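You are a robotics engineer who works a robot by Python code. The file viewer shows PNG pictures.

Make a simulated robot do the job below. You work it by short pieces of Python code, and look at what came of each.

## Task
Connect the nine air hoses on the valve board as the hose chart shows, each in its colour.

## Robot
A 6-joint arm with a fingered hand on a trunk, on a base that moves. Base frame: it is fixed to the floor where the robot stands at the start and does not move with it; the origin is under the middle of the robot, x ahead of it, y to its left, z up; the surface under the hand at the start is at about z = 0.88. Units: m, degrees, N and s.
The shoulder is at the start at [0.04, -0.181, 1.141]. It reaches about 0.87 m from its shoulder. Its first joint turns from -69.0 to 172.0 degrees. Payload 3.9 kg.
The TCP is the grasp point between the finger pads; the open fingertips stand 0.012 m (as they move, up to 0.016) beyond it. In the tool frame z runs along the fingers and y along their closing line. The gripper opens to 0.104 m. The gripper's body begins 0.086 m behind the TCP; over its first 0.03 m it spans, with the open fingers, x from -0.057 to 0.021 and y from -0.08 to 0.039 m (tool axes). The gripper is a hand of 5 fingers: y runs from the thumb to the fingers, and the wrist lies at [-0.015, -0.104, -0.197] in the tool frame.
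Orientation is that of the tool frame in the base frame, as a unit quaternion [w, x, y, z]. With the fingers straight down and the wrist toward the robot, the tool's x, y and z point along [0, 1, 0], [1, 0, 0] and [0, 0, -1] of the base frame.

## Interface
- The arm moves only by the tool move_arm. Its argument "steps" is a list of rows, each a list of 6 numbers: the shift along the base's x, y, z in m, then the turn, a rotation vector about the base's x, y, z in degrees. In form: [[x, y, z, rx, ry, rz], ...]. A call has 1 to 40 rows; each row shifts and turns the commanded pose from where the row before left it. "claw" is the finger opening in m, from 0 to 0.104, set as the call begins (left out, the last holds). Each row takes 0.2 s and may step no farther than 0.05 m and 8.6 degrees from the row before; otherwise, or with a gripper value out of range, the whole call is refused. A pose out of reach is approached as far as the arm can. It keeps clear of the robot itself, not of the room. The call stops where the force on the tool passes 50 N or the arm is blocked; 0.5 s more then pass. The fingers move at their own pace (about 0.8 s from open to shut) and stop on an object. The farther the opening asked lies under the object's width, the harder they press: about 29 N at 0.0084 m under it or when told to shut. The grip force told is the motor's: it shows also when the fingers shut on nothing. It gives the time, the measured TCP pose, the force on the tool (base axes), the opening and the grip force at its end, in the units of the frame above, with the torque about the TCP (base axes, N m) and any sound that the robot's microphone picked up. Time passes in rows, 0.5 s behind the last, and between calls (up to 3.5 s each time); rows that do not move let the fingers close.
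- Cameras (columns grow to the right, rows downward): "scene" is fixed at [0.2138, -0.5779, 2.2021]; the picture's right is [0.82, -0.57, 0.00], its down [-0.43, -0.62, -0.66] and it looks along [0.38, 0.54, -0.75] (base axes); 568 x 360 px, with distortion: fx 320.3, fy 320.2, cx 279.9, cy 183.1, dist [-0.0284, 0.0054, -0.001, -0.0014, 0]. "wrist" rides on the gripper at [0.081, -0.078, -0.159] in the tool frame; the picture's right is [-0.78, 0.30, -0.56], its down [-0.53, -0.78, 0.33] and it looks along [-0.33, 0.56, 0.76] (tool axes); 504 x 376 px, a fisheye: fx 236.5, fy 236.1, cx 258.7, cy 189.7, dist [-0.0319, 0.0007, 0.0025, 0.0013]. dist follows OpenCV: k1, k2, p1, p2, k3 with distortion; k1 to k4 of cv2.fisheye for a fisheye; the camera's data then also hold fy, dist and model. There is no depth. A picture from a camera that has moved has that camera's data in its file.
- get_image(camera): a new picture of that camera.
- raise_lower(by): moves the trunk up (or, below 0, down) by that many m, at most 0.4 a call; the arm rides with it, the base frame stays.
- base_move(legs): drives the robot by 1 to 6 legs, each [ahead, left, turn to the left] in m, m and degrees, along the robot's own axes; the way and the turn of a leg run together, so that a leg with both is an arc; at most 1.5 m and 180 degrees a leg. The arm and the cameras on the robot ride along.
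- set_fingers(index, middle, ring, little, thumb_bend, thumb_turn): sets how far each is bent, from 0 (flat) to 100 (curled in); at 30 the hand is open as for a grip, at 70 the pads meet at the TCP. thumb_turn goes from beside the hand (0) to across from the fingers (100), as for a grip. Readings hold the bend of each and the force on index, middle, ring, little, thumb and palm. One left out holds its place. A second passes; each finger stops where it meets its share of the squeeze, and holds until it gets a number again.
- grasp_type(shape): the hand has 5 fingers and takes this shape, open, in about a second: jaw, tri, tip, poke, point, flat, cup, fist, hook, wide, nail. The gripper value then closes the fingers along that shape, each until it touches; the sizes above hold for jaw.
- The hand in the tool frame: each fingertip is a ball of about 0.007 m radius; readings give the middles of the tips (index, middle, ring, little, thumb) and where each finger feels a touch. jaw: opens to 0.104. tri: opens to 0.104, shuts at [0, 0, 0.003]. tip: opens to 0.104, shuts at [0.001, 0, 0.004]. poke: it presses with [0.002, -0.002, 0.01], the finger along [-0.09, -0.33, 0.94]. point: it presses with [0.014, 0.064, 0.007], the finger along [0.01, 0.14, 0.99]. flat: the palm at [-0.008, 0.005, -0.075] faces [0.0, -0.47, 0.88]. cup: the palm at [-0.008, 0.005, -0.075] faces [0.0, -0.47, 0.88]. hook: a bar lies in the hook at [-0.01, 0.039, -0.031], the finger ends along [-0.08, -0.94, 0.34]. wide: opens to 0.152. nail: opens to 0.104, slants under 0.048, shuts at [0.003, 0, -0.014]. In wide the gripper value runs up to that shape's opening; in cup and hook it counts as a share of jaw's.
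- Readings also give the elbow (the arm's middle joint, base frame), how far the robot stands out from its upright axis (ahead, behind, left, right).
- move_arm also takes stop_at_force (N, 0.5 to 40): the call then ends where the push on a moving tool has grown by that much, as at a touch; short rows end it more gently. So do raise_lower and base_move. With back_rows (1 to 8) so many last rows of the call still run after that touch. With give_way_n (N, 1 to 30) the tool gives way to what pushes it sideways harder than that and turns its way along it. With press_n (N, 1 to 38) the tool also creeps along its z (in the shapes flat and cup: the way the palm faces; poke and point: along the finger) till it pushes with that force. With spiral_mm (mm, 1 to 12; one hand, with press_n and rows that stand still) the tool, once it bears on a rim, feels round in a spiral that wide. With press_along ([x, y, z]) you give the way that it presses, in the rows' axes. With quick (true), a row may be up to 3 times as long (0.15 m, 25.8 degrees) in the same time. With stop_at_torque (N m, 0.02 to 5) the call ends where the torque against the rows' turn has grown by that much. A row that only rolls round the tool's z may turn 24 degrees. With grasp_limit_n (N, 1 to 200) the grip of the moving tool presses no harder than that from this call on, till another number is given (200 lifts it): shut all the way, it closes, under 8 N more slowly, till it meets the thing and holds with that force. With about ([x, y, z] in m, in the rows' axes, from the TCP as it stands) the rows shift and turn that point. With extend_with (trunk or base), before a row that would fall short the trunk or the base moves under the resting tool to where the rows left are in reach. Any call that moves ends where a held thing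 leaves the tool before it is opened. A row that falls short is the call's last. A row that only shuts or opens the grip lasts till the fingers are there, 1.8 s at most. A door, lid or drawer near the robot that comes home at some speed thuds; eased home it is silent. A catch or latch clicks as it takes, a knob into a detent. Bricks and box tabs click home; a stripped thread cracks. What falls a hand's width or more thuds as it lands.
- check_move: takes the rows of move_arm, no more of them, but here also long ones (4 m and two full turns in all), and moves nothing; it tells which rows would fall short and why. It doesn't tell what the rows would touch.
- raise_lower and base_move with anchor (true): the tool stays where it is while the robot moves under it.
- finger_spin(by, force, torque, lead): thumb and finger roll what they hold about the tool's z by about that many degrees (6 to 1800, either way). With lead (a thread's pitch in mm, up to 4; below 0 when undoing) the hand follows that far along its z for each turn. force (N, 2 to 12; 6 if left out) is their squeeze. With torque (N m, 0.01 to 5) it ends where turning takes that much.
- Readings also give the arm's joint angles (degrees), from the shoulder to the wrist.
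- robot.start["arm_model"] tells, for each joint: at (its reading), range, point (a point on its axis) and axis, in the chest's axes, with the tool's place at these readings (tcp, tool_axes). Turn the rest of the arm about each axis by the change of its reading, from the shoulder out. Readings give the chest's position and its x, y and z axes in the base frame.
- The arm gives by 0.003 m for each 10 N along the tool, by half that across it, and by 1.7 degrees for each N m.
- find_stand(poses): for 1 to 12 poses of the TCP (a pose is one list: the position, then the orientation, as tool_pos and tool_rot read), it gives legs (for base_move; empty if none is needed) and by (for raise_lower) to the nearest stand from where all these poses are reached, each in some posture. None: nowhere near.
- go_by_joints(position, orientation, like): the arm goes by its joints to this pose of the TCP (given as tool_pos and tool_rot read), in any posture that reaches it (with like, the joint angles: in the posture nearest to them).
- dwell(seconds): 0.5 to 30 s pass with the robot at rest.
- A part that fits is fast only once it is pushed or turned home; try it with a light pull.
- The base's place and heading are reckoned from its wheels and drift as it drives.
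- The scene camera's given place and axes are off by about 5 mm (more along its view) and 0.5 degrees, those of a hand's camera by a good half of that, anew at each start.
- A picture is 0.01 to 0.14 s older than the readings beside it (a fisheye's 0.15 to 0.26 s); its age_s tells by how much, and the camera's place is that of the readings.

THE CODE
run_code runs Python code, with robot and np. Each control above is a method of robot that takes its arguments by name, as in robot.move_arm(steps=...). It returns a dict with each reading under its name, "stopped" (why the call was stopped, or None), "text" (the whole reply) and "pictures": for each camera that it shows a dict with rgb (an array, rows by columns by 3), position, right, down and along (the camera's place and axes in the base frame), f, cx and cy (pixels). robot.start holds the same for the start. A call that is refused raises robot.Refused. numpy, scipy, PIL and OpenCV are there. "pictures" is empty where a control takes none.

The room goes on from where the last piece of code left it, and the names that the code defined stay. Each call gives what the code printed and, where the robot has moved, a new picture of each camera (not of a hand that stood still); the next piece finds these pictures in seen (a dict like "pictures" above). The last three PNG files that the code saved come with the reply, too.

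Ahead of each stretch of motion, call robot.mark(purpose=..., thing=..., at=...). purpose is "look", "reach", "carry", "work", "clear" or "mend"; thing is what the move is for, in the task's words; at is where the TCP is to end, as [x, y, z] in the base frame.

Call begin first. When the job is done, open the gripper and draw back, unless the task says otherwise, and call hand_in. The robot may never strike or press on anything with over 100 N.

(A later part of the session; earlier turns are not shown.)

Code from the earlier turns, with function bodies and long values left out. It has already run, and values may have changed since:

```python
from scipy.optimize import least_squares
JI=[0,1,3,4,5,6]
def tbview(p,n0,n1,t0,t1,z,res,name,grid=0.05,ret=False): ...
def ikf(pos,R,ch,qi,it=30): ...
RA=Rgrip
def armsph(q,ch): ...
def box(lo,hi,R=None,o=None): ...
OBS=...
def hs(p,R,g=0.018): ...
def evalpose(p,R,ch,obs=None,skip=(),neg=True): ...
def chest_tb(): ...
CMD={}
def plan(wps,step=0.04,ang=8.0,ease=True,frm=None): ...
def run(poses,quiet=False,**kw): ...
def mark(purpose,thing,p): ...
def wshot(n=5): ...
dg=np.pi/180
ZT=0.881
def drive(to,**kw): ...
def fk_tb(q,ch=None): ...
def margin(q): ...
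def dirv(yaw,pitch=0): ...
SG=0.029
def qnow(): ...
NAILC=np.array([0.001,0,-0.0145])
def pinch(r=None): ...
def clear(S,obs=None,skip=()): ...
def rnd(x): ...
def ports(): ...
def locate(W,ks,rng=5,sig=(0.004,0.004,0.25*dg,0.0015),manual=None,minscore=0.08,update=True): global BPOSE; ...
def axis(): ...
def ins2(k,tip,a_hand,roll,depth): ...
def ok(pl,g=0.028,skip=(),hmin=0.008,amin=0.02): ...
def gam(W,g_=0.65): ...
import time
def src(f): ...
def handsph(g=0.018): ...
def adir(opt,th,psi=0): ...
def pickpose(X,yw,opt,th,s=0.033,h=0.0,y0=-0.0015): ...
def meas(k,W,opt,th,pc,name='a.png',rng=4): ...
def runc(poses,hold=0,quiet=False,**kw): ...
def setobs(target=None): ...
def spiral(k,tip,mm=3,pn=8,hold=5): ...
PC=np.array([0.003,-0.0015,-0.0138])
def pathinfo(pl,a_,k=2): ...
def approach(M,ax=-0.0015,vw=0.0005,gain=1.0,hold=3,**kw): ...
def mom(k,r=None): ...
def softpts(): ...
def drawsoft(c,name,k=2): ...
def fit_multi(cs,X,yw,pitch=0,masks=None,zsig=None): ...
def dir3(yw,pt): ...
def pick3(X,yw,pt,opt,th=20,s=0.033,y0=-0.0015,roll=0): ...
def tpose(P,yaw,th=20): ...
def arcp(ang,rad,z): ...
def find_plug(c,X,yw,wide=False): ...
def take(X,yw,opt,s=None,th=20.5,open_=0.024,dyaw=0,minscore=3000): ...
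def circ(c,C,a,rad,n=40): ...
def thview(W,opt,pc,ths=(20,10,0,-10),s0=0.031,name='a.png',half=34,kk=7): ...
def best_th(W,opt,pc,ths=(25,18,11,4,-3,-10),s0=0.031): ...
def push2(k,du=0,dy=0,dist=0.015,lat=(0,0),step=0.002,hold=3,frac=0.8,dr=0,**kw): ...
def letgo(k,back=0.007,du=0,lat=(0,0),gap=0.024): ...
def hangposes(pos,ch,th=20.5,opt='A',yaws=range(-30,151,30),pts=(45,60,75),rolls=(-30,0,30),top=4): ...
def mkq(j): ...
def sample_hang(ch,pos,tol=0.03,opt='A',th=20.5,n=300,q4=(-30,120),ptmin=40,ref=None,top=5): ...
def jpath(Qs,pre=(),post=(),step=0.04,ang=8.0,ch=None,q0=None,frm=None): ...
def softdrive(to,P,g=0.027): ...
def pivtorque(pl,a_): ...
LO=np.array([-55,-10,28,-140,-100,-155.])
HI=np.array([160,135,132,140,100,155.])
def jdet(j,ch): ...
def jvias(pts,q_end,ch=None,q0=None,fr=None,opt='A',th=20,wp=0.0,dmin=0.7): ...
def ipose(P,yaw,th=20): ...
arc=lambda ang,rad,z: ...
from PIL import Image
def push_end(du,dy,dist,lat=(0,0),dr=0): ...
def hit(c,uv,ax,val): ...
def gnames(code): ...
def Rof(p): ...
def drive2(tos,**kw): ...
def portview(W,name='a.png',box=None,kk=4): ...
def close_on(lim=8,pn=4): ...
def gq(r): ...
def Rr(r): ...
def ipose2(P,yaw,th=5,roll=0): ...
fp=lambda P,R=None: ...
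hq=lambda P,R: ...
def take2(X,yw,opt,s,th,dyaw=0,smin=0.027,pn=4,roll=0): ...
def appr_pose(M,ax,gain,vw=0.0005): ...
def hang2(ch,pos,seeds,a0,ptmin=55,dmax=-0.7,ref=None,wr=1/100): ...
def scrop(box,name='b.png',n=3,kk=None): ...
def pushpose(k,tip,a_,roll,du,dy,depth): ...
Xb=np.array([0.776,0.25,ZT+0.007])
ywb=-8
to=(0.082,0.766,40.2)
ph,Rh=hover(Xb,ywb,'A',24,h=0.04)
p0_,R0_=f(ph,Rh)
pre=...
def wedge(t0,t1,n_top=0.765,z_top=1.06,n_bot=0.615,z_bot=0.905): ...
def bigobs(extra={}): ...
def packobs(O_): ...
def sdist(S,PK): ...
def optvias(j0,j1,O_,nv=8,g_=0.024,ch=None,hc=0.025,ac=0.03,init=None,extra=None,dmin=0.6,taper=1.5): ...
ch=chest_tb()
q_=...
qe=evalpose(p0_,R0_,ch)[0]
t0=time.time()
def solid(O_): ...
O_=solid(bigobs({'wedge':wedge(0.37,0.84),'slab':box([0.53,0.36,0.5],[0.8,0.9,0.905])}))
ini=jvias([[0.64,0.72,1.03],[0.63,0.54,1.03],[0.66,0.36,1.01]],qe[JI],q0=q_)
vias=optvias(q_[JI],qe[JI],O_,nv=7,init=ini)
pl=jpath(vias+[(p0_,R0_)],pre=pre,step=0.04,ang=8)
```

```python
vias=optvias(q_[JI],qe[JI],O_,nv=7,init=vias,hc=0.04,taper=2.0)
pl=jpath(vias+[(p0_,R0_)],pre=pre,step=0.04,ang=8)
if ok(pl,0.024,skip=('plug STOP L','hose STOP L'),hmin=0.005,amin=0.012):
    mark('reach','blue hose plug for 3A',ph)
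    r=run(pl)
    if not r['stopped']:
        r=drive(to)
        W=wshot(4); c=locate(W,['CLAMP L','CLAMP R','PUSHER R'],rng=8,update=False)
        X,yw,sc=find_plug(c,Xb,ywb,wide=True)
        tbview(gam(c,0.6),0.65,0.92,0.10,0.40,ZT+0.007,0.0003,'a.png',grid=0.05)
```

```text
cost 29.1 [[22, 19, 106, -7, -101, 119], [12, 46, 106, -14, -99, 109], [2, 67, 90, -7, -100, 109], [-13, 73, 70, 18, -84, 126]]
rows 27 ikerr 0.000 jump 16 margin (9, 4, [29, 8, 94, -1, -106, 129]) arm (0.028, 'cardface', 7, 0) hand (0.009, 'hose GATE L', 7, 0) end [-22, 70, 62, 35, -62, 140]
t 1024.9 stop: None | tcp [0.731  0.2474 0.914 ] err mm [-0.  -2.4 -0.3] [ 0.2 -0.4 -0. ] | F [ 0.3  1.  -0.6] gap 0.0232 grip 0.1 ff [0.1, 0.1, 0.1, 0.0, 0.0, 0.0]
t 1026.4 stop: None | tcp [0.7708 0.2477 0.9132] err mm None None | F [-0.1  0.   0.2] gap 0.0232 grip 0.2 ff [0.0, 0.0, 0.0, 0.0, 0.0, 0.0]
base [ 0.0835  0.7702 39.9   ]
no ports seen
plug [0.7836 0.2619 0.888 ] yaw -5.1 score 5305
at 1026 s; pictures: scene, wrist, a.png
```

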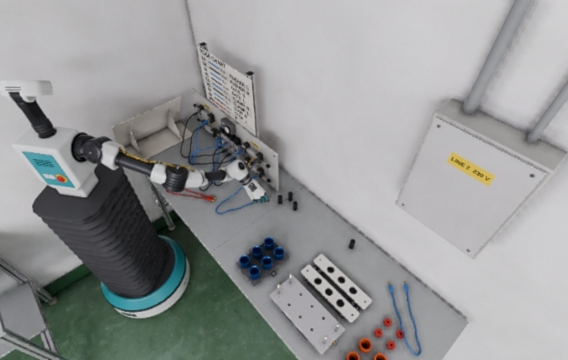

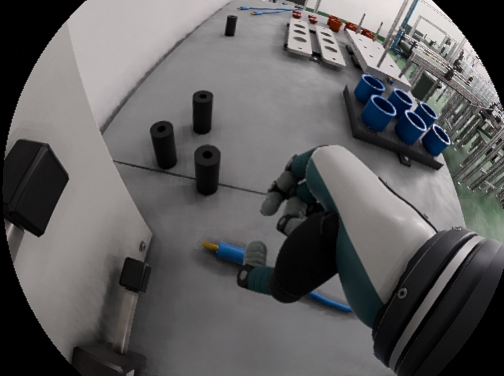

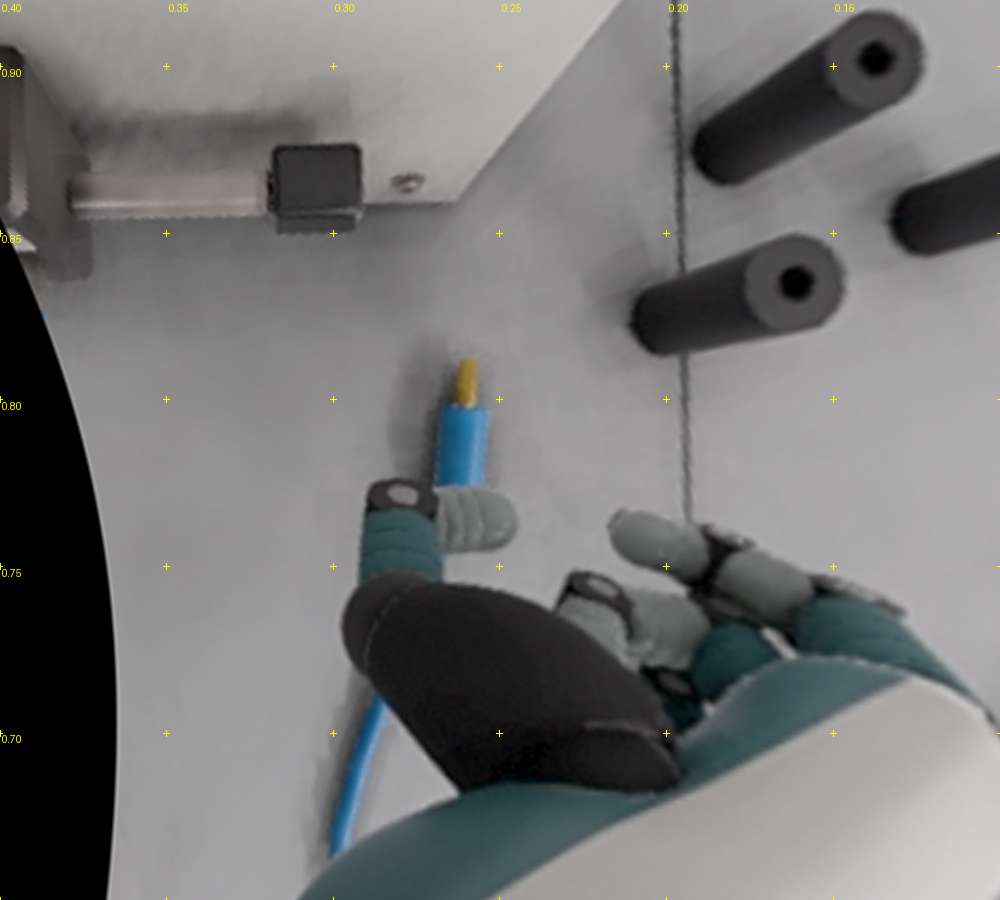

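```python
ch=chest_tb()
for th,roll in ((24,0),(27,0),(24,3),(27,3),(30,0)):
    R=RA(yw,th,roll); p=X+dirv(yw)*(SG-0.034)-R@(NAILC+[0,-0.0015,0]); H=hs(p,R,0.024); e=evalpose(p,R,ch)
    print(th,roll,rnd(clear(H[[20]])),rnd(clear(H[[18,19]])),rnd(clear(H[[18,19]],skip=('hose PUSHER R',))),rnd(clear(H[:18],skip=('table',))),e[0][JI].round(0),rnd(e[3]),rnd(clear(armsph(e[0],ch),skip=('hose PUSHER R','hose PUSHER L'))))
```

```text
24 0 (0.008, 'plug PUSHER R', 0) (0.001, 'hose PUSHER R', 1) (0.028, 'plug PUSHER R', 1) (0.037, 'sp2', 2) [ -4.  59.  49.  20. -59. 129.] (0.009, 'hose PUSHER R', 6) (0.029, 'plug PUSHER R', 6)
27 0 (0.008, 'plug PUSHER R', 0) (0.009, 'hose PUSHER R', 1) (0.036, 'plug PUSHER R', 1) (0.038, 'sp2', 1) [ -8.  59.  52.  19. -57. 134.] (0.011, 'hose PUSHER R', 6) (0.033, 'plug PUSHER R', 6)
24 3 (0.018, 'plug PUSHER R', 0) (0.003, 'hose PUSHER R', 1) (0.029, 'plug PUSHER R', 1) (0.037, 'sp2', 2) [ -6.  60.  50.  25. -58. 128.] (0.018, 'hose PUSHER R', 6) (0.035, 'plug PUSHER R', 6)
27 3 (0.018, 'plug PUSHER R', 0) (0.011, 'hose PUSHER R', 1) (0.037, 'plug PUSHER R', 1) (0.038, 'sp2', 2) [-10.  61.  53.  24. -56. 134.] (0.019, 'hose PUSHER R', 6) (0.038, 'plug PUSHER R', 6)
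30 0 (0.007, 'plug PUSHER R', 0) (0.017, 'hose PUSHER R', 1) (0.04, 'hose CLAMP R', 0) (0.039, 'sp2', 1) [-11.  60.  54.  18. -55. 140.] (0.014, 'hose PUSHER R', 6) (0.037, 'plug PUSHER R', 6)
at 1026 s; pictures: none, as the robot has not moved
```

```python
OBS.pop('hose PUSHER R',None)
mark('reach','blue hose plug for 3A',pickpose(X,yw,'A',26)[0])
r=take2(X,yw,'A',0.034,26,pn=5,roll=1.5)
setobs('3A')
```

```text
rows 4 ikerr 0.000 jump 9 margin (33, 0, [-19, 68, 60, 32, -62, 139]) arm (0.035, 'plug PUSHER R', 6, 3) hand (0.014, 'plug PUSHER R', 20, 3) end [-9, 60, 52, 23, -58, 133]
t 1028.2 stop: None | tcp [0.7816 0.2616 0.8787] err mm [-2.3  0.9  1.2] [ 0.2 -0.2  0.1] | F [0.1 1.3 0.2] gap 0.0232 grip 0.0 ff [0.1, 0.1, 0.0, 0.0, 0.0, 0.0]
plug [0.7822 0.2606 0.888 ] yaw -5.3 score 6256
s 0.0335 lat 0.0016
t 1029.4 stop: None | tcp [0.7822 0.259  0.8735] err mm None None | F [ 0.3 -0.8  5.6] gap 0.0235 grip 0.0 ff [4.0, 1.6, 0.0, 0.0, 0.2, 0.0]
    {'mean force': [-0.24, -0.09, 1.75], 'touch': [[-0.0025, 0.0219, -0.0076], [-0.0097, 0.0031, -0.0228], None, None, None]}
pinch z 0.8869
NOT DOWN
at 1029 s; pictures: scene, wrist, b.png
```

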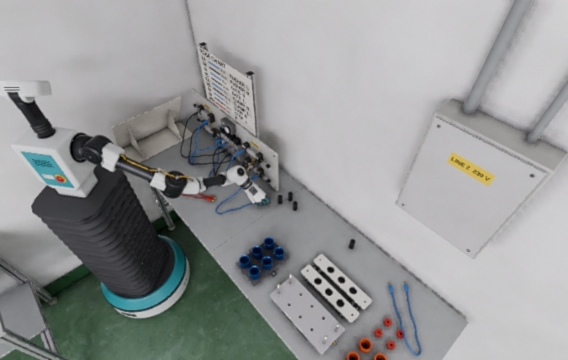

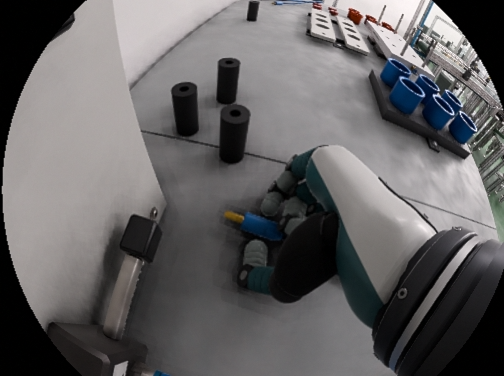

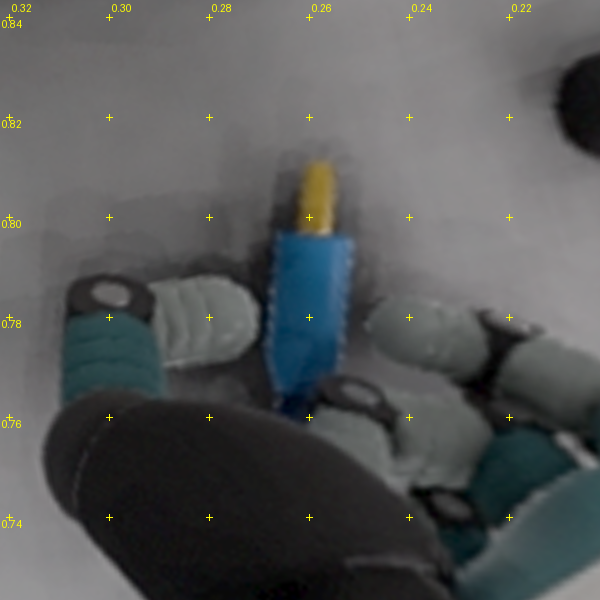

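```python
off=NAILC+[0,-0.0015,0]; Pn=CMD['p']+CMD['R']@off; R=RA(yw,23,0)
r=run([(Pn+[0,0,0.0003]-R@off,R)],hold=2,press_n=5,press_along=[0,0,-1])
if max(r['finger forces'][1:4])<1.0:
    r=run([],hold=6,claw=0,grasp_limit_n=8,press_n=5,press_along=[0,0,-1]); print(gq(r))
W=wshot(4)
Image.fromarray(np.clip(gam(W,0.7)['rgb'],0,255).astype(np.uint8)).crop((200,170,310,280)).resize((990,990),Image.LANCZOS).save('a.png')
```

```text
t 1030.2 stop: None | tcp [0.7822 0.2596 0.8746] err mm [0.8 0.9 1.1] [0.2 0.  0.3] | F [0.6 0.5 4.9] gap 0.0231 grip 0.0 ff [2.0, 0.0, 0.0, 0.0, 2.2, 0.0]
    {'mean force': [0.51, -0.59, 4.81], 'touch': [[-0.0024, 0.0197, -0.0079], None, None, None, [-0.0015, -0.0214, -0.0092]]}
t 1032.0 stop: None | tcp [0.7818 0.2596 0.8718] err mm [-0.4 -0.1 -2.8] [0. 0. 0.] | F [ 0.1 -0.6  4.8] gap 0.0101 grip 8.2 ff [9.3, 0.0, 0.0, 0.1, 8.4, 0.0]
    {'mean force': [-0.08, -0.4, 4.23], 'touch': [[0.0024, 0.0074, -0.0125], None, None, None, [0.0024, -0.0093, -0.0146]]}
1032.0 gap 10.1 F 9.3 | tipz -15.4 -16.3 touchz -12.5 -14.6 dy 16.7 tips dy 22.3
at 1032 s; pictures: scene, wrist, a.png
```

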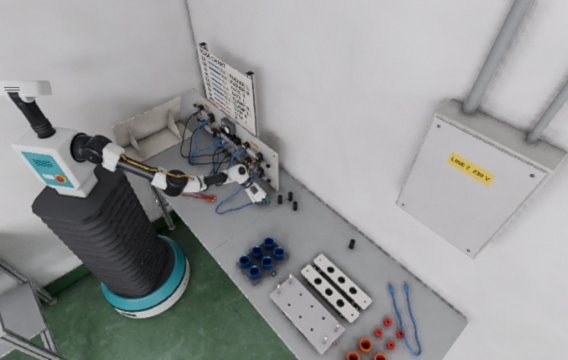

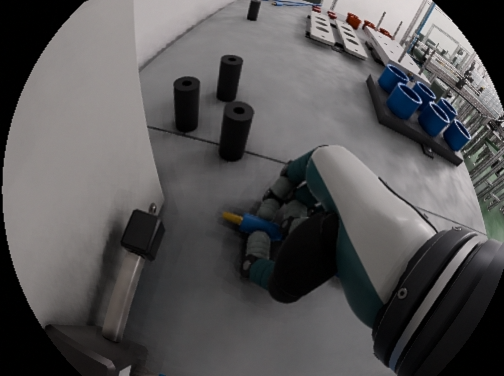

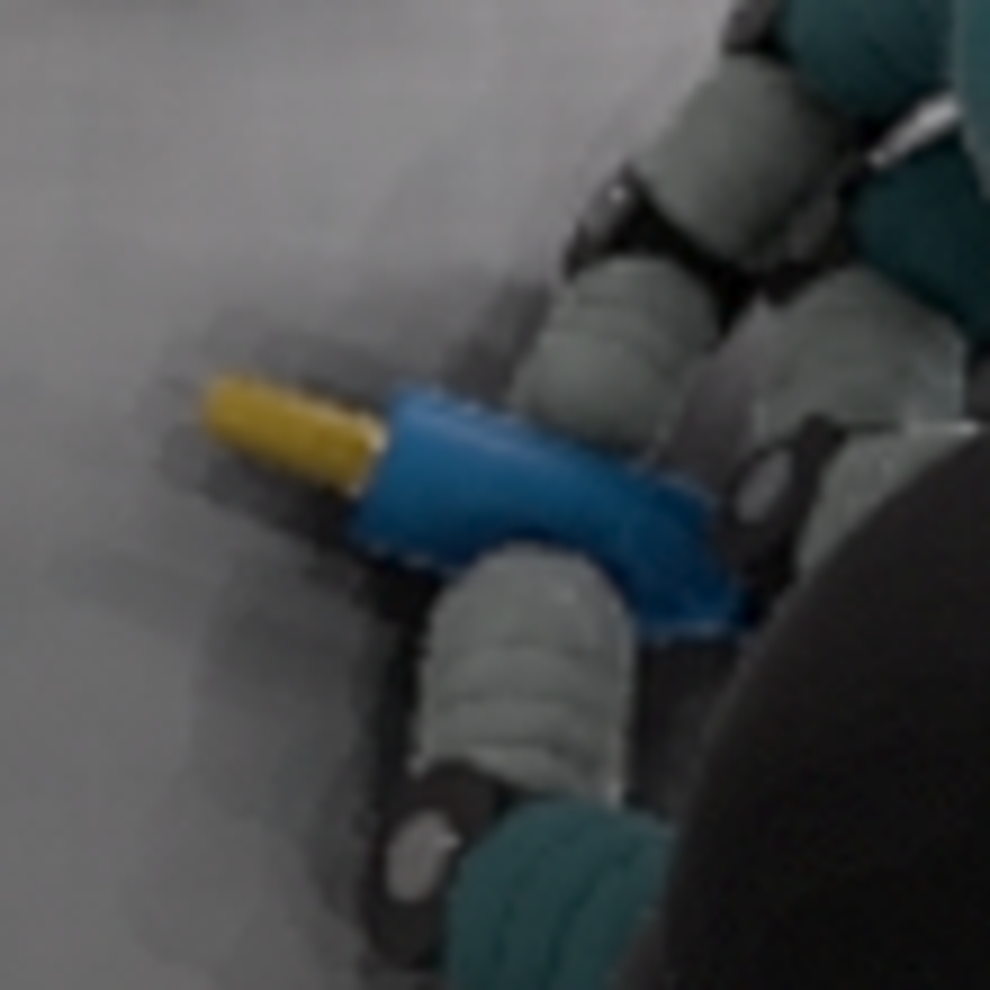

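```python
ch=chest_tb(); a_=adir('A',18,-8); tip=NAILC+a_*0.032
pre=[(CMD['p']+[-0.006,-0.002,0.022],CMD['R'])]
q_,e=ikf(*pre[0],ch,qnow(),60)
pe=ins2('3A',tip,a_,33,-0.028); pe0=(pe[0]+[-0.025,0,0.02],pe[1])
qe=evalpose(*pe0,ch)[0]; print(qe[JI].round(0), evalpose(*pe,ch)[0][JI].round(0))
O_=solid(bigobs({'wedge':wedge(0.37,0.53),'slab':box([0.53,0.36,0.5],[0.8,0.9,0.905])}))
def ex(p,R,u):
    d=R@a_; tp=p+R@tip
    return np.r_[max(0,abs(np.degrees(np.arcsin(d[2])))-12)/4,max(0,0.03-sdist(np.array([[*tp,0.003]]),PKx)[0])/0.003*min(1,u*4,(1-u)*4)]
PKx=packobs({'w':O_['wedge']})
ini=jvias([[0.70,0.30,0.99],[0.66,0.42,1.04],[0.68,0.54,1.04]],qe[JI],q0=q_)
vias=optvias(q_[JI],qe[JI],O_,nv=7,init=ini,g_=0.008,hc=0.03,taper=2.0,extra=ex)
pl=jpath(vias+[pe0,pe],pre=pre,step=0.03,ang=7); print(len(pl),ok(pl,0.008,skip=('table','hose PUSHER R'),hmin=0.005,amin=0.012)); pathinfo(pl,a_,2)
```

```text
[-10.  78. 108.  66. -82. 165.] [  5.  60.  99.  52. -95. 153.]
[[-28, 69, 83, 12, -101, 133], [-47, 61, 100, -44, -101, 155], [-25, 54, 119, -19, -100, 155]] [np.float64(-0.69), np.float64(-1.07), np.float64(-0.68)]
cost 26.0 [[-15, 70, 62, 18, -75, 132], [-13, 72, 79, 0, -95, 129], [-3, 67, 99, 6, -100, 130], [-1, 68, 108, 41, -92, 149]]
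rows 26 ikerr 0.000 jump 10 margin (8, 23, [-9, 77, 108, 64, -83, 164]) arm (0.038, 'plug PUSHER R', 6, 0) hand (0.016, 'cap PUSHER R', 20, 1) end [5, 60, 99, 52, -95, 152]
26 True
[0.774 0.26  0.902] yaw 3 pitch 5 | [0.78  0.246 0.956] yaw 4 pitch 2 | [0.787 0.249 1.013] yaw 5 pitch 1 | [0.792 0.271 1.064] yaw 6 pitch 1 | [0.795 0.316 1.099] yaw 9 pitch 1 | [0.797 0.371 1.112] yaw 13 pitch 3 | [0.798 0.427 1.118] yaw 17 pitch 7 | [0.795 0.482 1.112] yaw 20 pitch 10 | [0.79  0.534 1.1  ] yaw 21 pitch 13 | [0.778 0.574 1.074] yaw 19 pitch 13 | [0.763 0.603 1.048] yaw 14 pitch 11 | [0.741 0.613 1.022] yaw 6 pitch 5 | [0.743 0.607 0.997] yaw 0 pitch 0 | [0.749 0.613 0.989] yaw 1 pitch -0 |
at 1032 s; pictures: scene, wrist
```

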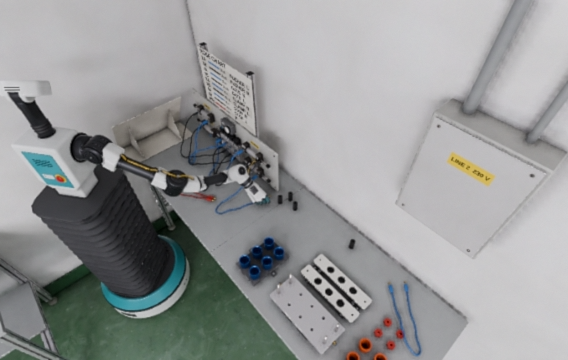

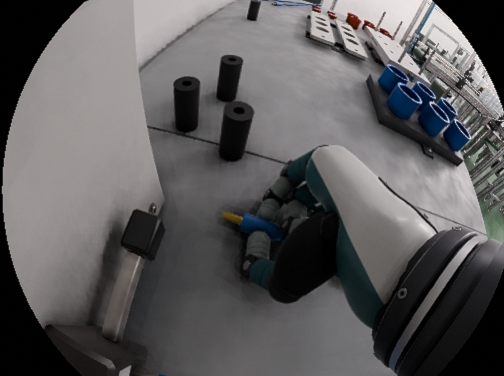

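```python
def ex(p,R,u):
    d=R@a_; tp=p+R@tip; pc_=p+R@PC; w=min(1,u*3,(1-u)*6)
    return np.r_[max(0,abs(np.degrees(np.arcsin(d[2])))-15)/5,max(0,0.025-sdist(np.array([[*tp,0.003]]),PKx)[0])/0.003*min(1,u*4,(1-u)*4),max(0,pc_[0]-0.69)/0.012*w]
qe=evalpose(*pe,ch)[0]
vias=optvias(q_[JI],qe[JI],O_,nv=8,init=ini,g_=0.008,hc=0.025,taper=2.0,extra=ex,dmin=0.5)
pl=jpath(vias+[pe],pre=pre,step=0.03,ang=7); print(len(pl),ok(pl,0.008,skip=('table','hose PUSHER R'),hmin=0.005,amin=0.012)); pathinfo(pl,a_,2)
print([round(np.degrees(np.arcsin(-(R[:,1])[2]))) for p,R in pl[::2]])
```

```text
cost 31.6 [[-27, 69, 72, 13, -83, 144], [-48, 67, 91, -22, -101, 155], [-45, 62, 109, -30, -100, 154], [-24, 57, 121, -2, -101, 150]]
rows 28 ikerr 0.000 jump 8 margin (13, 12, [-50, 64, 101, -31, -102, 155]) arm (0.038, 'plug PUSHER R', 6, 0) hand (0.017, 'plug PUSHER R', 20, 0) end [5, 60, 99, 52, -95, 152]
28 True
[0.775 0.26  0.903] yaw 3 pitch 5 | [0.758 0.249 0.945] yaw 2 pitch 2 | [0.737 0.251 0.974] yaw 3 pitch 0 | [0.713 0.262 0.992] yaw 6 pitch 1 | [0.694 0.288 1.008] yaw 15 pitch 1 | [0.675 0.335 1.014] yaw 26 pitch 1 | [0.659 0.39  1.013] yaw 33 pitch 4 | [0.657 0.448 1.014] yaw 35 pitch 10 | [0.66  0.496 1.014] yaw 33 pitch 15 | [0.669 0.535 1.013] yaw 27 pitch 17 | [0.685 0.57  1.008] yaw 22 pitch 16 | [0.705 0.591 1.001] yaw 15 pitch 12 | [0.724 0.607 0.995] yaw 9 pitch 6 | [0.745 0.612 0.99 ] yaw 3 pitch 1 | [0.749 0.613 0.989] yaw 1 pitch -0 | 
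[0, -12, -26, -39, -50, -56, -53, -42, -28, -15, -1, 11, 23, 33]
at 1032 s; pictures: scene, wrist
```

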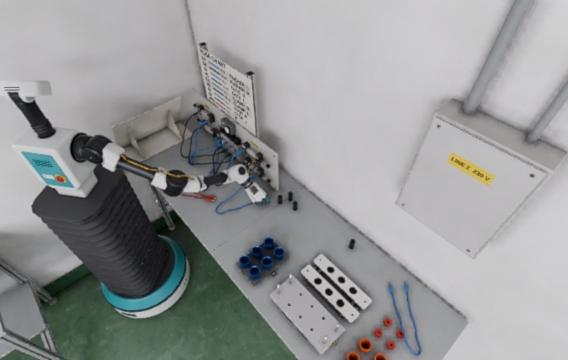

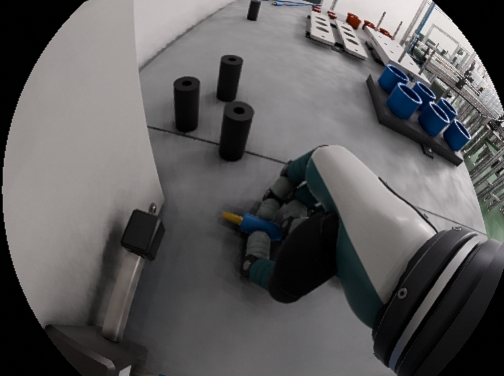

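```python
mark('carry','blue hose to 3A',pe[0])
r=run(plan(pre,step=0.012,ease=False)); print(gq(r))
if not r['stopped'] and gq(r) and r['finger_gap']>0.0065:
    pl=jpath(vias+[pe],step=0.03,ang=7)
    if ok(pl,0.008,skip=('table','hose PUSHER R'),hmin=0.005,amin=0.012):
        r=run(pl,hold=1,claw=0,grasp_limit_n=15); print(gq(r))
        W=wshot(5); c=locate(W,['4A','3A','P'],rng=10,sig=(0.006,0.006,0.4*dg,0.0015)); setobs('3A')
        th=best_th(W,'A',pinch(),ths=(24,18,12,6,0),s0=0.032)
        M=meas('3A',W,'A',th+3,pinch())
        pa=appr_pose(M,-0.001,1.0); print(rnd(clear(hs(*pa,0.008))), rnd(clear(hs(pa[0]+axis()*0.017,pa[1],0.008))))
```

```text
t 1032.9 stop: None | tcp [0.7758 0.2604 0.8931] err mm [-0.   2.9 -0.7] [ 0.1  0.1 -0.1] | F [ 0.5 -1.2  0.3] gap 0.0085 grip 3.9 ff [3.5, 0.0, 0.1, 0.0, 3.5, 0.0]
    {'touch': [[0.0028, 0.0058, -0.0139], None, None, None, [0.0029, -0.0074, -0.0149]]}
1032.9 gap 8.5 F 3.5 | tipz -13.5 -16.3 touchz -13.9 -14.9 dy 13.2 tips dy 23.8
rows 28 ikerr 0.000 jump 8 margin (13, 11, [-50, 65, 98, -31, -102, 155]) arm (0.04, 'plug PUSHER R', 6, 0) hand (0.017, 'cap PUSHER R', 20, 0) end [4, 61, 99, 52, -95, 153]
t 1039.8 stop: None | tcp [0.7494 0.62   0.9747] err mm [-0.7  0.4 -1.9] [-0.1  0.2 -0.1] | F [ 0.3 -1.2 -0.7] gap 0.0064 grip 6.1 ff [6.7, 0.0, 0.1, 0.0, 6.4, 0.0]
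    {'touch': [[0.003, 0.0057, -0.0122], None, None, None, [0.0029, -0.0084, -0.0154]]}
1039.8 gap 6.4 F 6.7 | tipz -13.7 -15.2 touchz -12.2 -15.4 dy 14.1 tips dy 22.9
board [ 8.0580e-01  6.5970e-01  1.4542e+00 -7.0000e-04] shift mm [ 0.1  1.3 -0.6] res px {'4A': 0.1, '3A': 0.3, 'P': 0.2}
  th 24 psi -3.9 off [ 0.7 -0.7] s 31.1 score 6796 tip [31.  -4.2 -0.5]
  th 18 psi -6.4 off [ 0.5 -0.9] s 31.0 score 6855 tip [32.  -5.7 -3.9]
  th 12 psi -9.4 off [ 0.7 -0.7] s 31.1 score 6815 tip [32.8 -7.1 -6.8]
  th 6 psi -12.3 off [ 0.3 -0.6] s 31.6 score 6504 tip [ 33.4  -8.7 -10.3]
  th 0 psi -13.7 off [ 0.3 -1. ] s 32.7 score 6026 tip [ 34.5 -10.1 -13.5]
theta 17.8
  th 20.84115828450893 psi -5.2 off [ 0.5 -0.9] s 31.0 score 6514 tip [31.5 -5.1 -2.4]
  collar 0.24 shift [0.1 0.2 0. ] | tip-mouth ax -27.4 lat 0.0 view 1.5 l [-0.02  0.98  0.2 ] v [-0.01  0.2  -0.98] plug dir [ 0.998  0.01  -0.069]
(0.016, 'plug 2A', 5) (0.016, 'plug 2A', 5)
at 1040 s; pictures: scene, wrist, a.png
```

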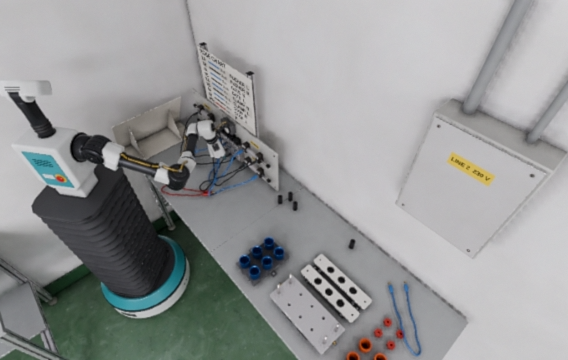

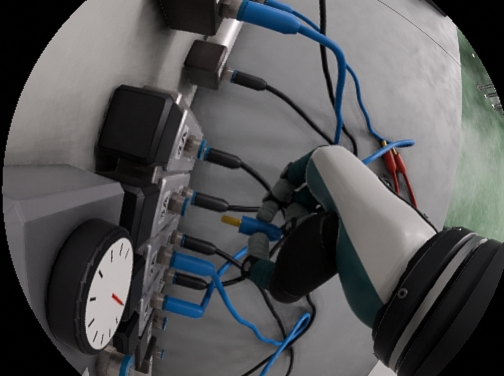

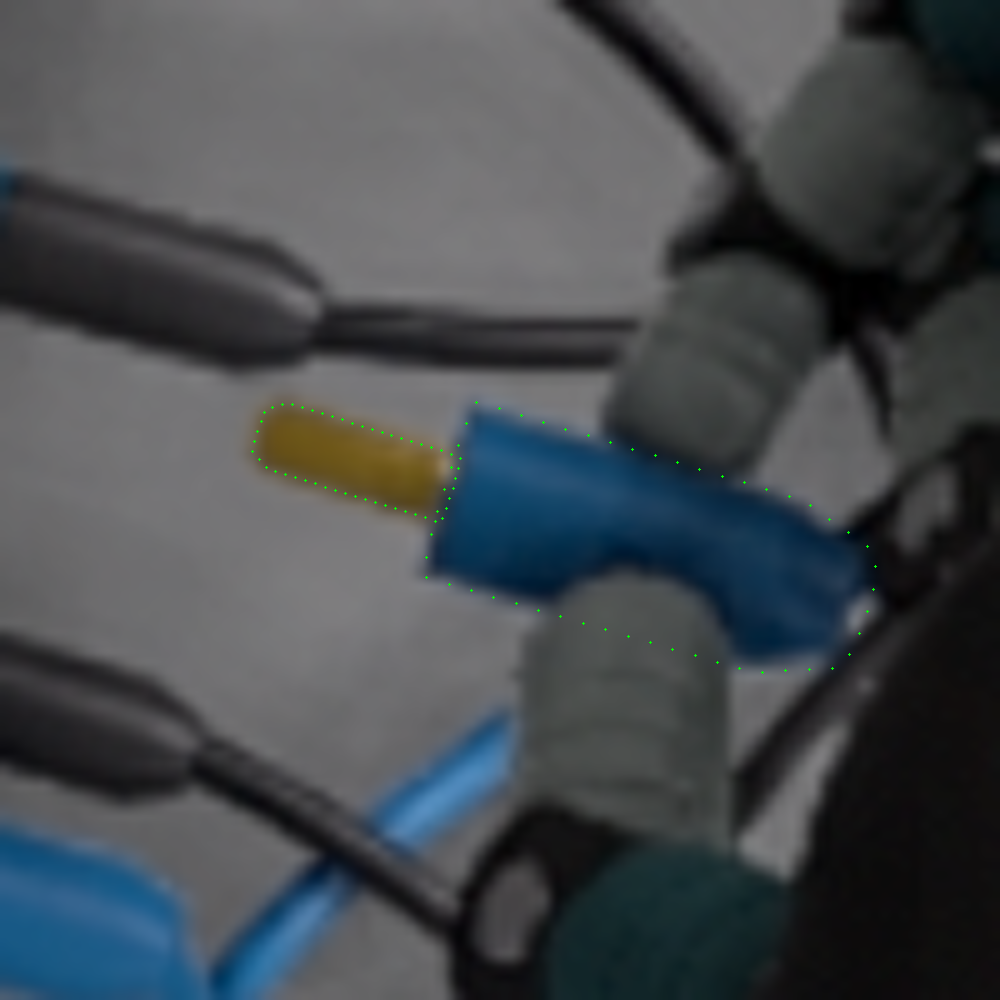

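```python
M=meas('3A',W,'A',19.5,pinch(),name=None)
mark('work','blue hose into 3A',pa[0]+axis()*0.016)
r=approach(M,ax=-0.001,hold=1,grasp_limit_n=24,claw=0); print(gq(r))
W=wshot(4); M=meas('3A',W,'A',19.5,pinch(),rng=3,name='b.png')
if not r['stopped'] and abs(M['e']@M['l'])<0.0018 and abs(M['e']@M['v'])<0.003:
    r=spiral('3A',M['tip'],mm=3); print(gq(r)); mom('3A')
    W=wshot(4)
    Image.fromarray(np.clip(gam(W,0.7)['rgb'],0,255).astype(np.uint8)).crop((190,170,300,280)).resize((990,990),Image.LANCZOS).save('a.png')
    print(rnd(clear(hs(*push_end(7,4,0.012),0.008))))
```

```text
th 19.5 psi -5.8 off [ 0.4 -1. ] s 30.9 score 6846 tip [31.7 -5.4 -3.2]
  collar 0.24 shift [0.1 0.2 0. ] | tip-mouth ax -27.4 lat 0.1 view 0.7 l [-0.02  0.98  0.2 ] v [-0.01  0.2  -0.98] plug dir [ 0.999  0.004 -0.044]
t 1041.1 stop: None | tcp [0.7758 0.62   0.974 ] err mm [-0.8  0.3 -0.9] [-0.3  0.2 -0. ] | F [0.3 0.8 0.1] gap 0.0066 grip 10.5 ff [10.0, 0.1, 0.0, 0.0, 9.4, 0.0]
    {'touch': [[0.004, 0.0055, -0.0123], None, None, None, [0.0028, -0.0079, -0.0133]]}
1041.1 gap 6.6 F 10.0 | tipz -13.3 -15.2 touchz -12.3 -13.3 dy 13.4 tips dy 22.0
  th 19.5 psi -7.8 off [ 0.5 -0.3] s 30.6 score 6192 tip [31.8 -5.7 -2.2]
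  collar 0.17 shift [-0.1 -2.9 -0.6] | tip-mouth ax -0.6 lat 3.7 view 1.5 l [-0.02  0.98  0.18] v [-0.    0.18 -0.98] plug dir [0.998 0.054 0.019]
at 1041 s; pictures: scene, wrist, b.png
```

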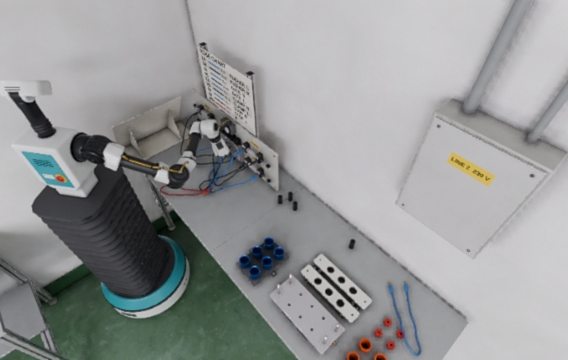

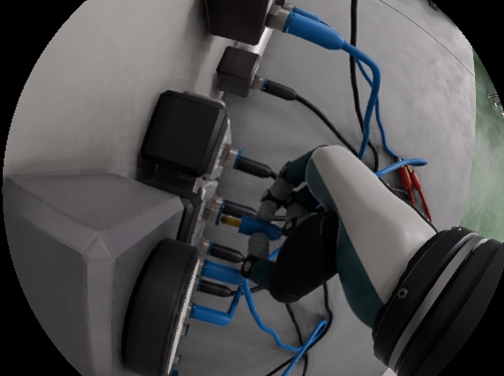

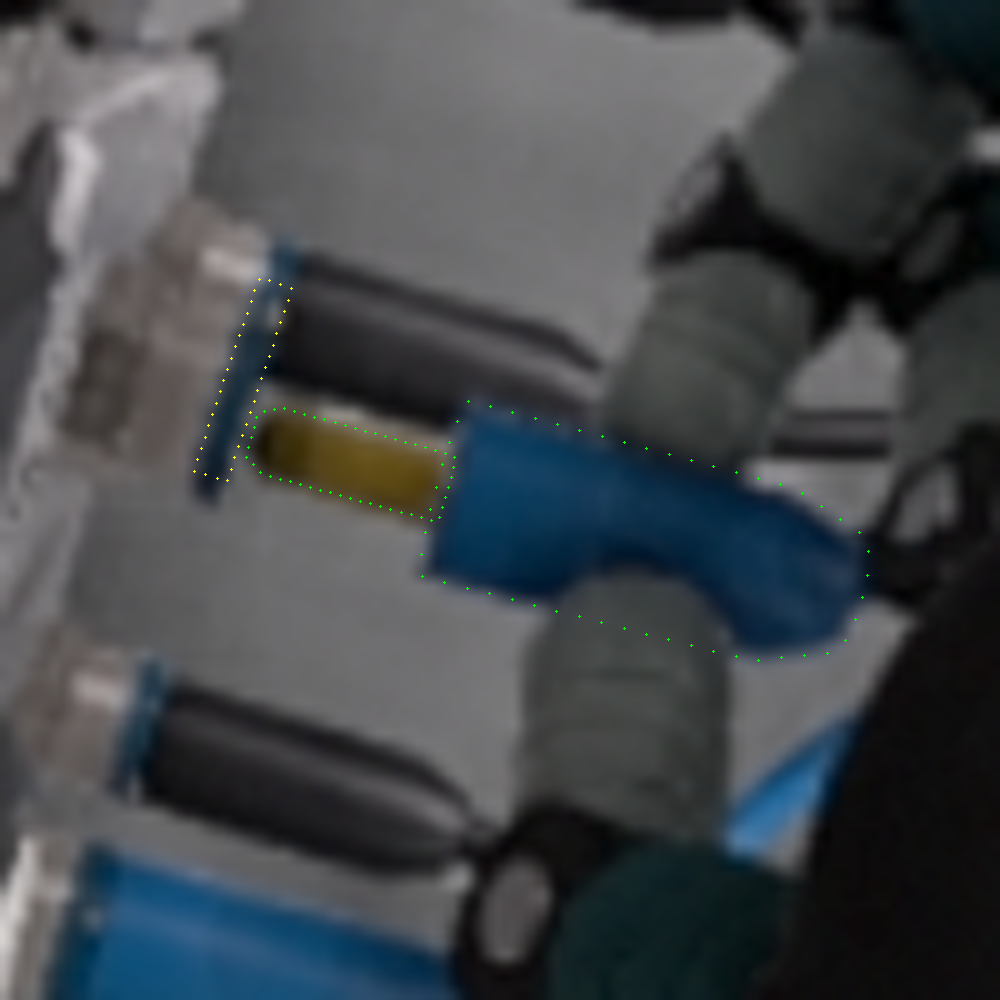

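```python
r=runc([(CMD['p']-M['l']*0.0016,CMD['R'])],quiet=True)
r=spiral('3A',M['tip'],mm=3); print(gq(r)); mom('3A')
W=wshot(4)
Image.fromarray(np.clip(gam(W,0.7)['rgb'],0,255).astype(np.uint8)).crop((190,170,300,280)).resize((990,990),Image.LANCZOS).save('a.png')
print(rnd(clear(hs(*push_end(7,4,0.012),0.008))))
```

```text
t 1056.4 stop: stopped in row 5: it sank and bears again, or is held from two sides; the commanded pose is now the measured o | tcp [0.7873 0.6164 0.977 ] err mm [10.9 -1.8  2.7] [-0.2 -4.3 -1.1] | F [-4.1 -1.4  1.7] gap 0.0045 grip 24.1 ff [23.4, 0.0, 0.0, 0.0, 23.7, 0.0]
    {'mean force': [-4.02, -0.74, 0.0], 'touch': [[0.0023, 0.0053, -0.0123], None, None, None, [0.0007, -0.0085, -0.0124]], 'the tool went since the first touch': [0.0108, 0.0, 0.0021]}
depth [-0.8 -0.5 -1.6] -> [ 9.  -3.1  3.2] [0.0041, 0.0091, -0.0133] [-0.0016, -0.012, -0.0149]
1056.4 gap 4.5 F 23.4 | tipz -13.3 -14.9 touchz -12.3 -12.4 dy 13.8 tips dy 21.1
  M u 0.011 y -0.039 | F ax -4.1 u -0.1 y 0.2 idx [0.0041, 0.0091, -0.0133] thb [-0.0016, -0.012, -0.0149]
(0.014, 'fit 4A', 1)
at 1058 s; pictures: scene, wrist, a.png
```

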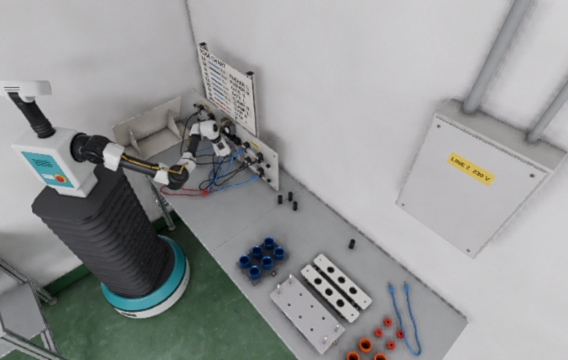

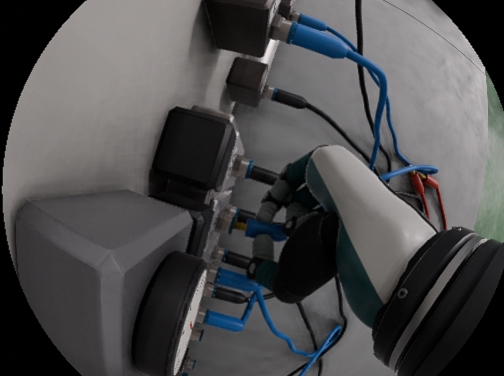

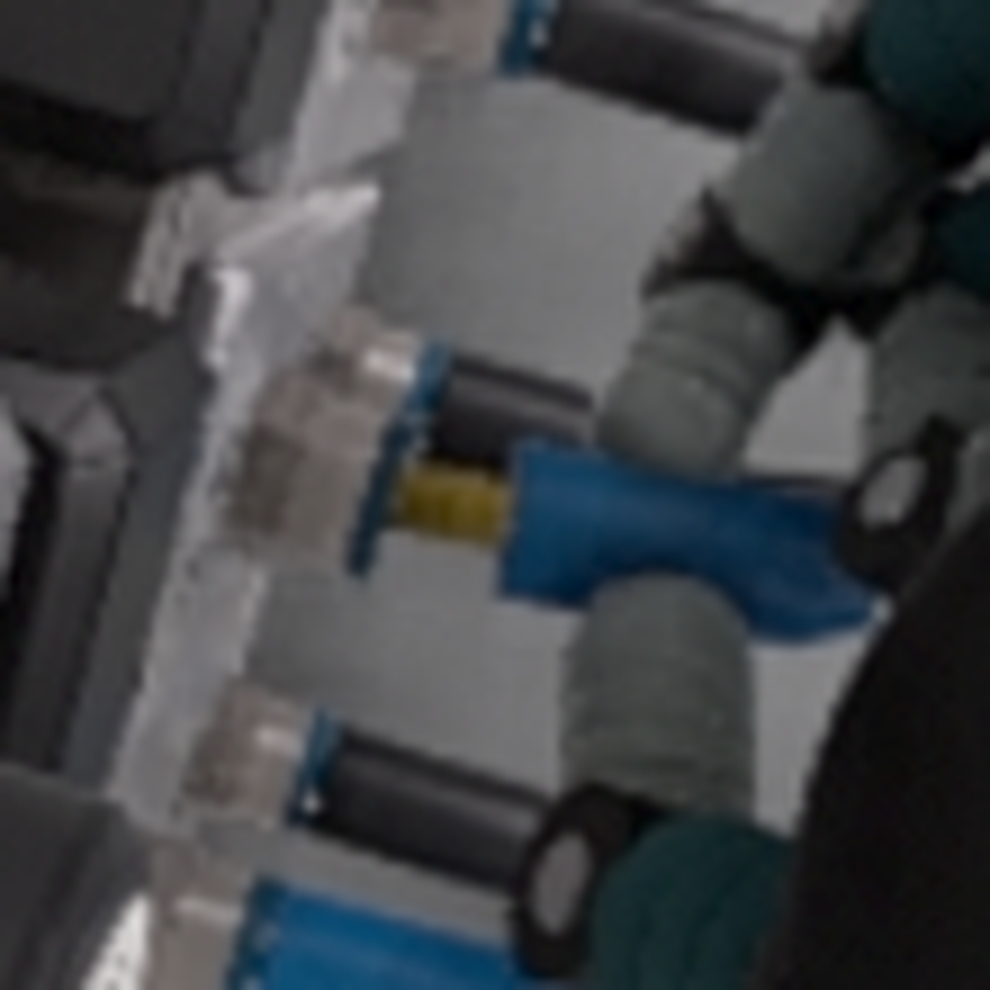

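```python
r=push2('3A',8,0,0.003,lat=(0,-0.0038),hold=2,claw=0,grasp_limit_n=28); print(gq(r), r.get('heard'))
W=wshot(4)
Image.fromarray(np.clip(gam(W,0.7)['rgb'],0,255).astype(np.uint8)).crop((190,170,300,280)).resize((990,990),Image.LANCZOS).save('a.png')
print(rnd(clear(hs(*push_end(5,4,0.011),0.008))))
```

```text
t 1063.2 stop: None | tcp [0.7906 0.6189 0.9785] err mm [ 0.7 -0.3 -0.4] [0. 0. 0.] | F [-5.5  0.   0.8] gap 0.0047 grip 28.0 ff [27.5, 0.1, 0.0, 0.1, 26.9, 0.1]
    {'mean force': [-4.62, -0.58, 0.39], 'touch': [[0.0029, 0.0049, -0.012], None, None, None, [0.0007, -0.0089, -0.0117]]}
  M u 0.020 y 0.027 | F ax -4.7 u -0.3 y -0.2 idx [0.0041, 0.0091, -0.0133] thb [-0.0016, -0.012, -0.0149]
1063.2 gap 4.7 F 27.5 | tipz -13.3 -14.9 touchz -12.0 -11.7 dy 13.8 tips dy 21.1 None
(0.009, 'valves', 5)
at 1064 s; pictures: scene, wrist, a.png
```

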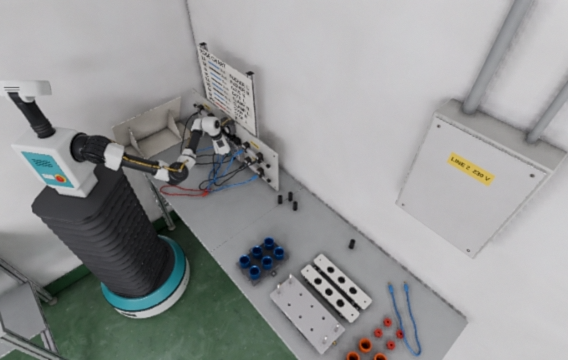

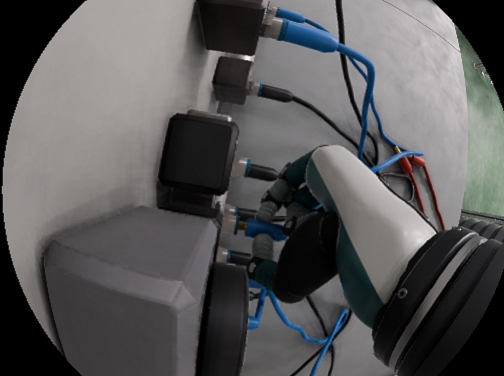

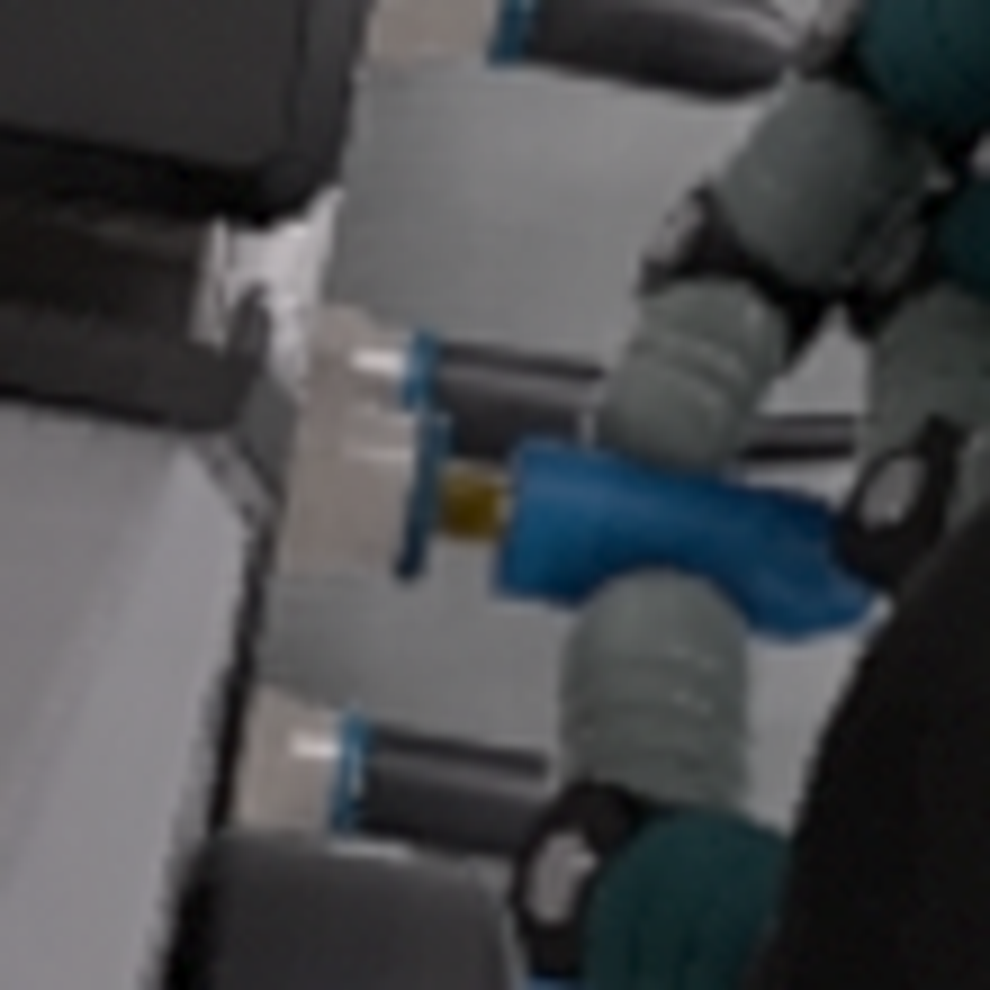

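```python
r=push2('3A',3,3,0.014,lat=(-0.001,-0.0015),claw=0,grasp_limit_n=28); print(gq(r), r.get('heard'))
W=wshot(4)
Image.fromarray(np.clip(gam(W,0.7)['rgb'],0,255).astype(np.uint8)).crop((190,170,300,280)).resize((990,990),Image.LANCZOS).save('a.png')
```

```text
t 1065.6 stop: None | tcp [0.8005 0.6187 0.978 ] err mm [-3.9 -1.3 -2.7] [0. 0. 0.] | F [-20.5   0.3  -1.5] gap 0.0046 grip 28.3 ff [29.3, 0.0, 0.1, 0.0, 26.3, 0.0]
    {'mean force': [-19.66, -2.72, -1.72], 'touch': [[0.0021, 0.0047, -0.0108], None, None, None, [0.0004, -0.0075, -0.0108]], 'heard': 'snap'}
  M u 0.028 y -0.018 | F ax -19.8 u 1.4 y 1.0 idx [0.0041, 0.0091, -0.0133] thb [-0.004, -0.0118, -0.0156]
1065.6 gap 4.6 F 29.3 | tipz -13.3 -15.6 touchz -10.8 -10.8 dy 12.2 tips dy 20.9 snap
at 1066 s; pictures: scene, wrist, a.png
```

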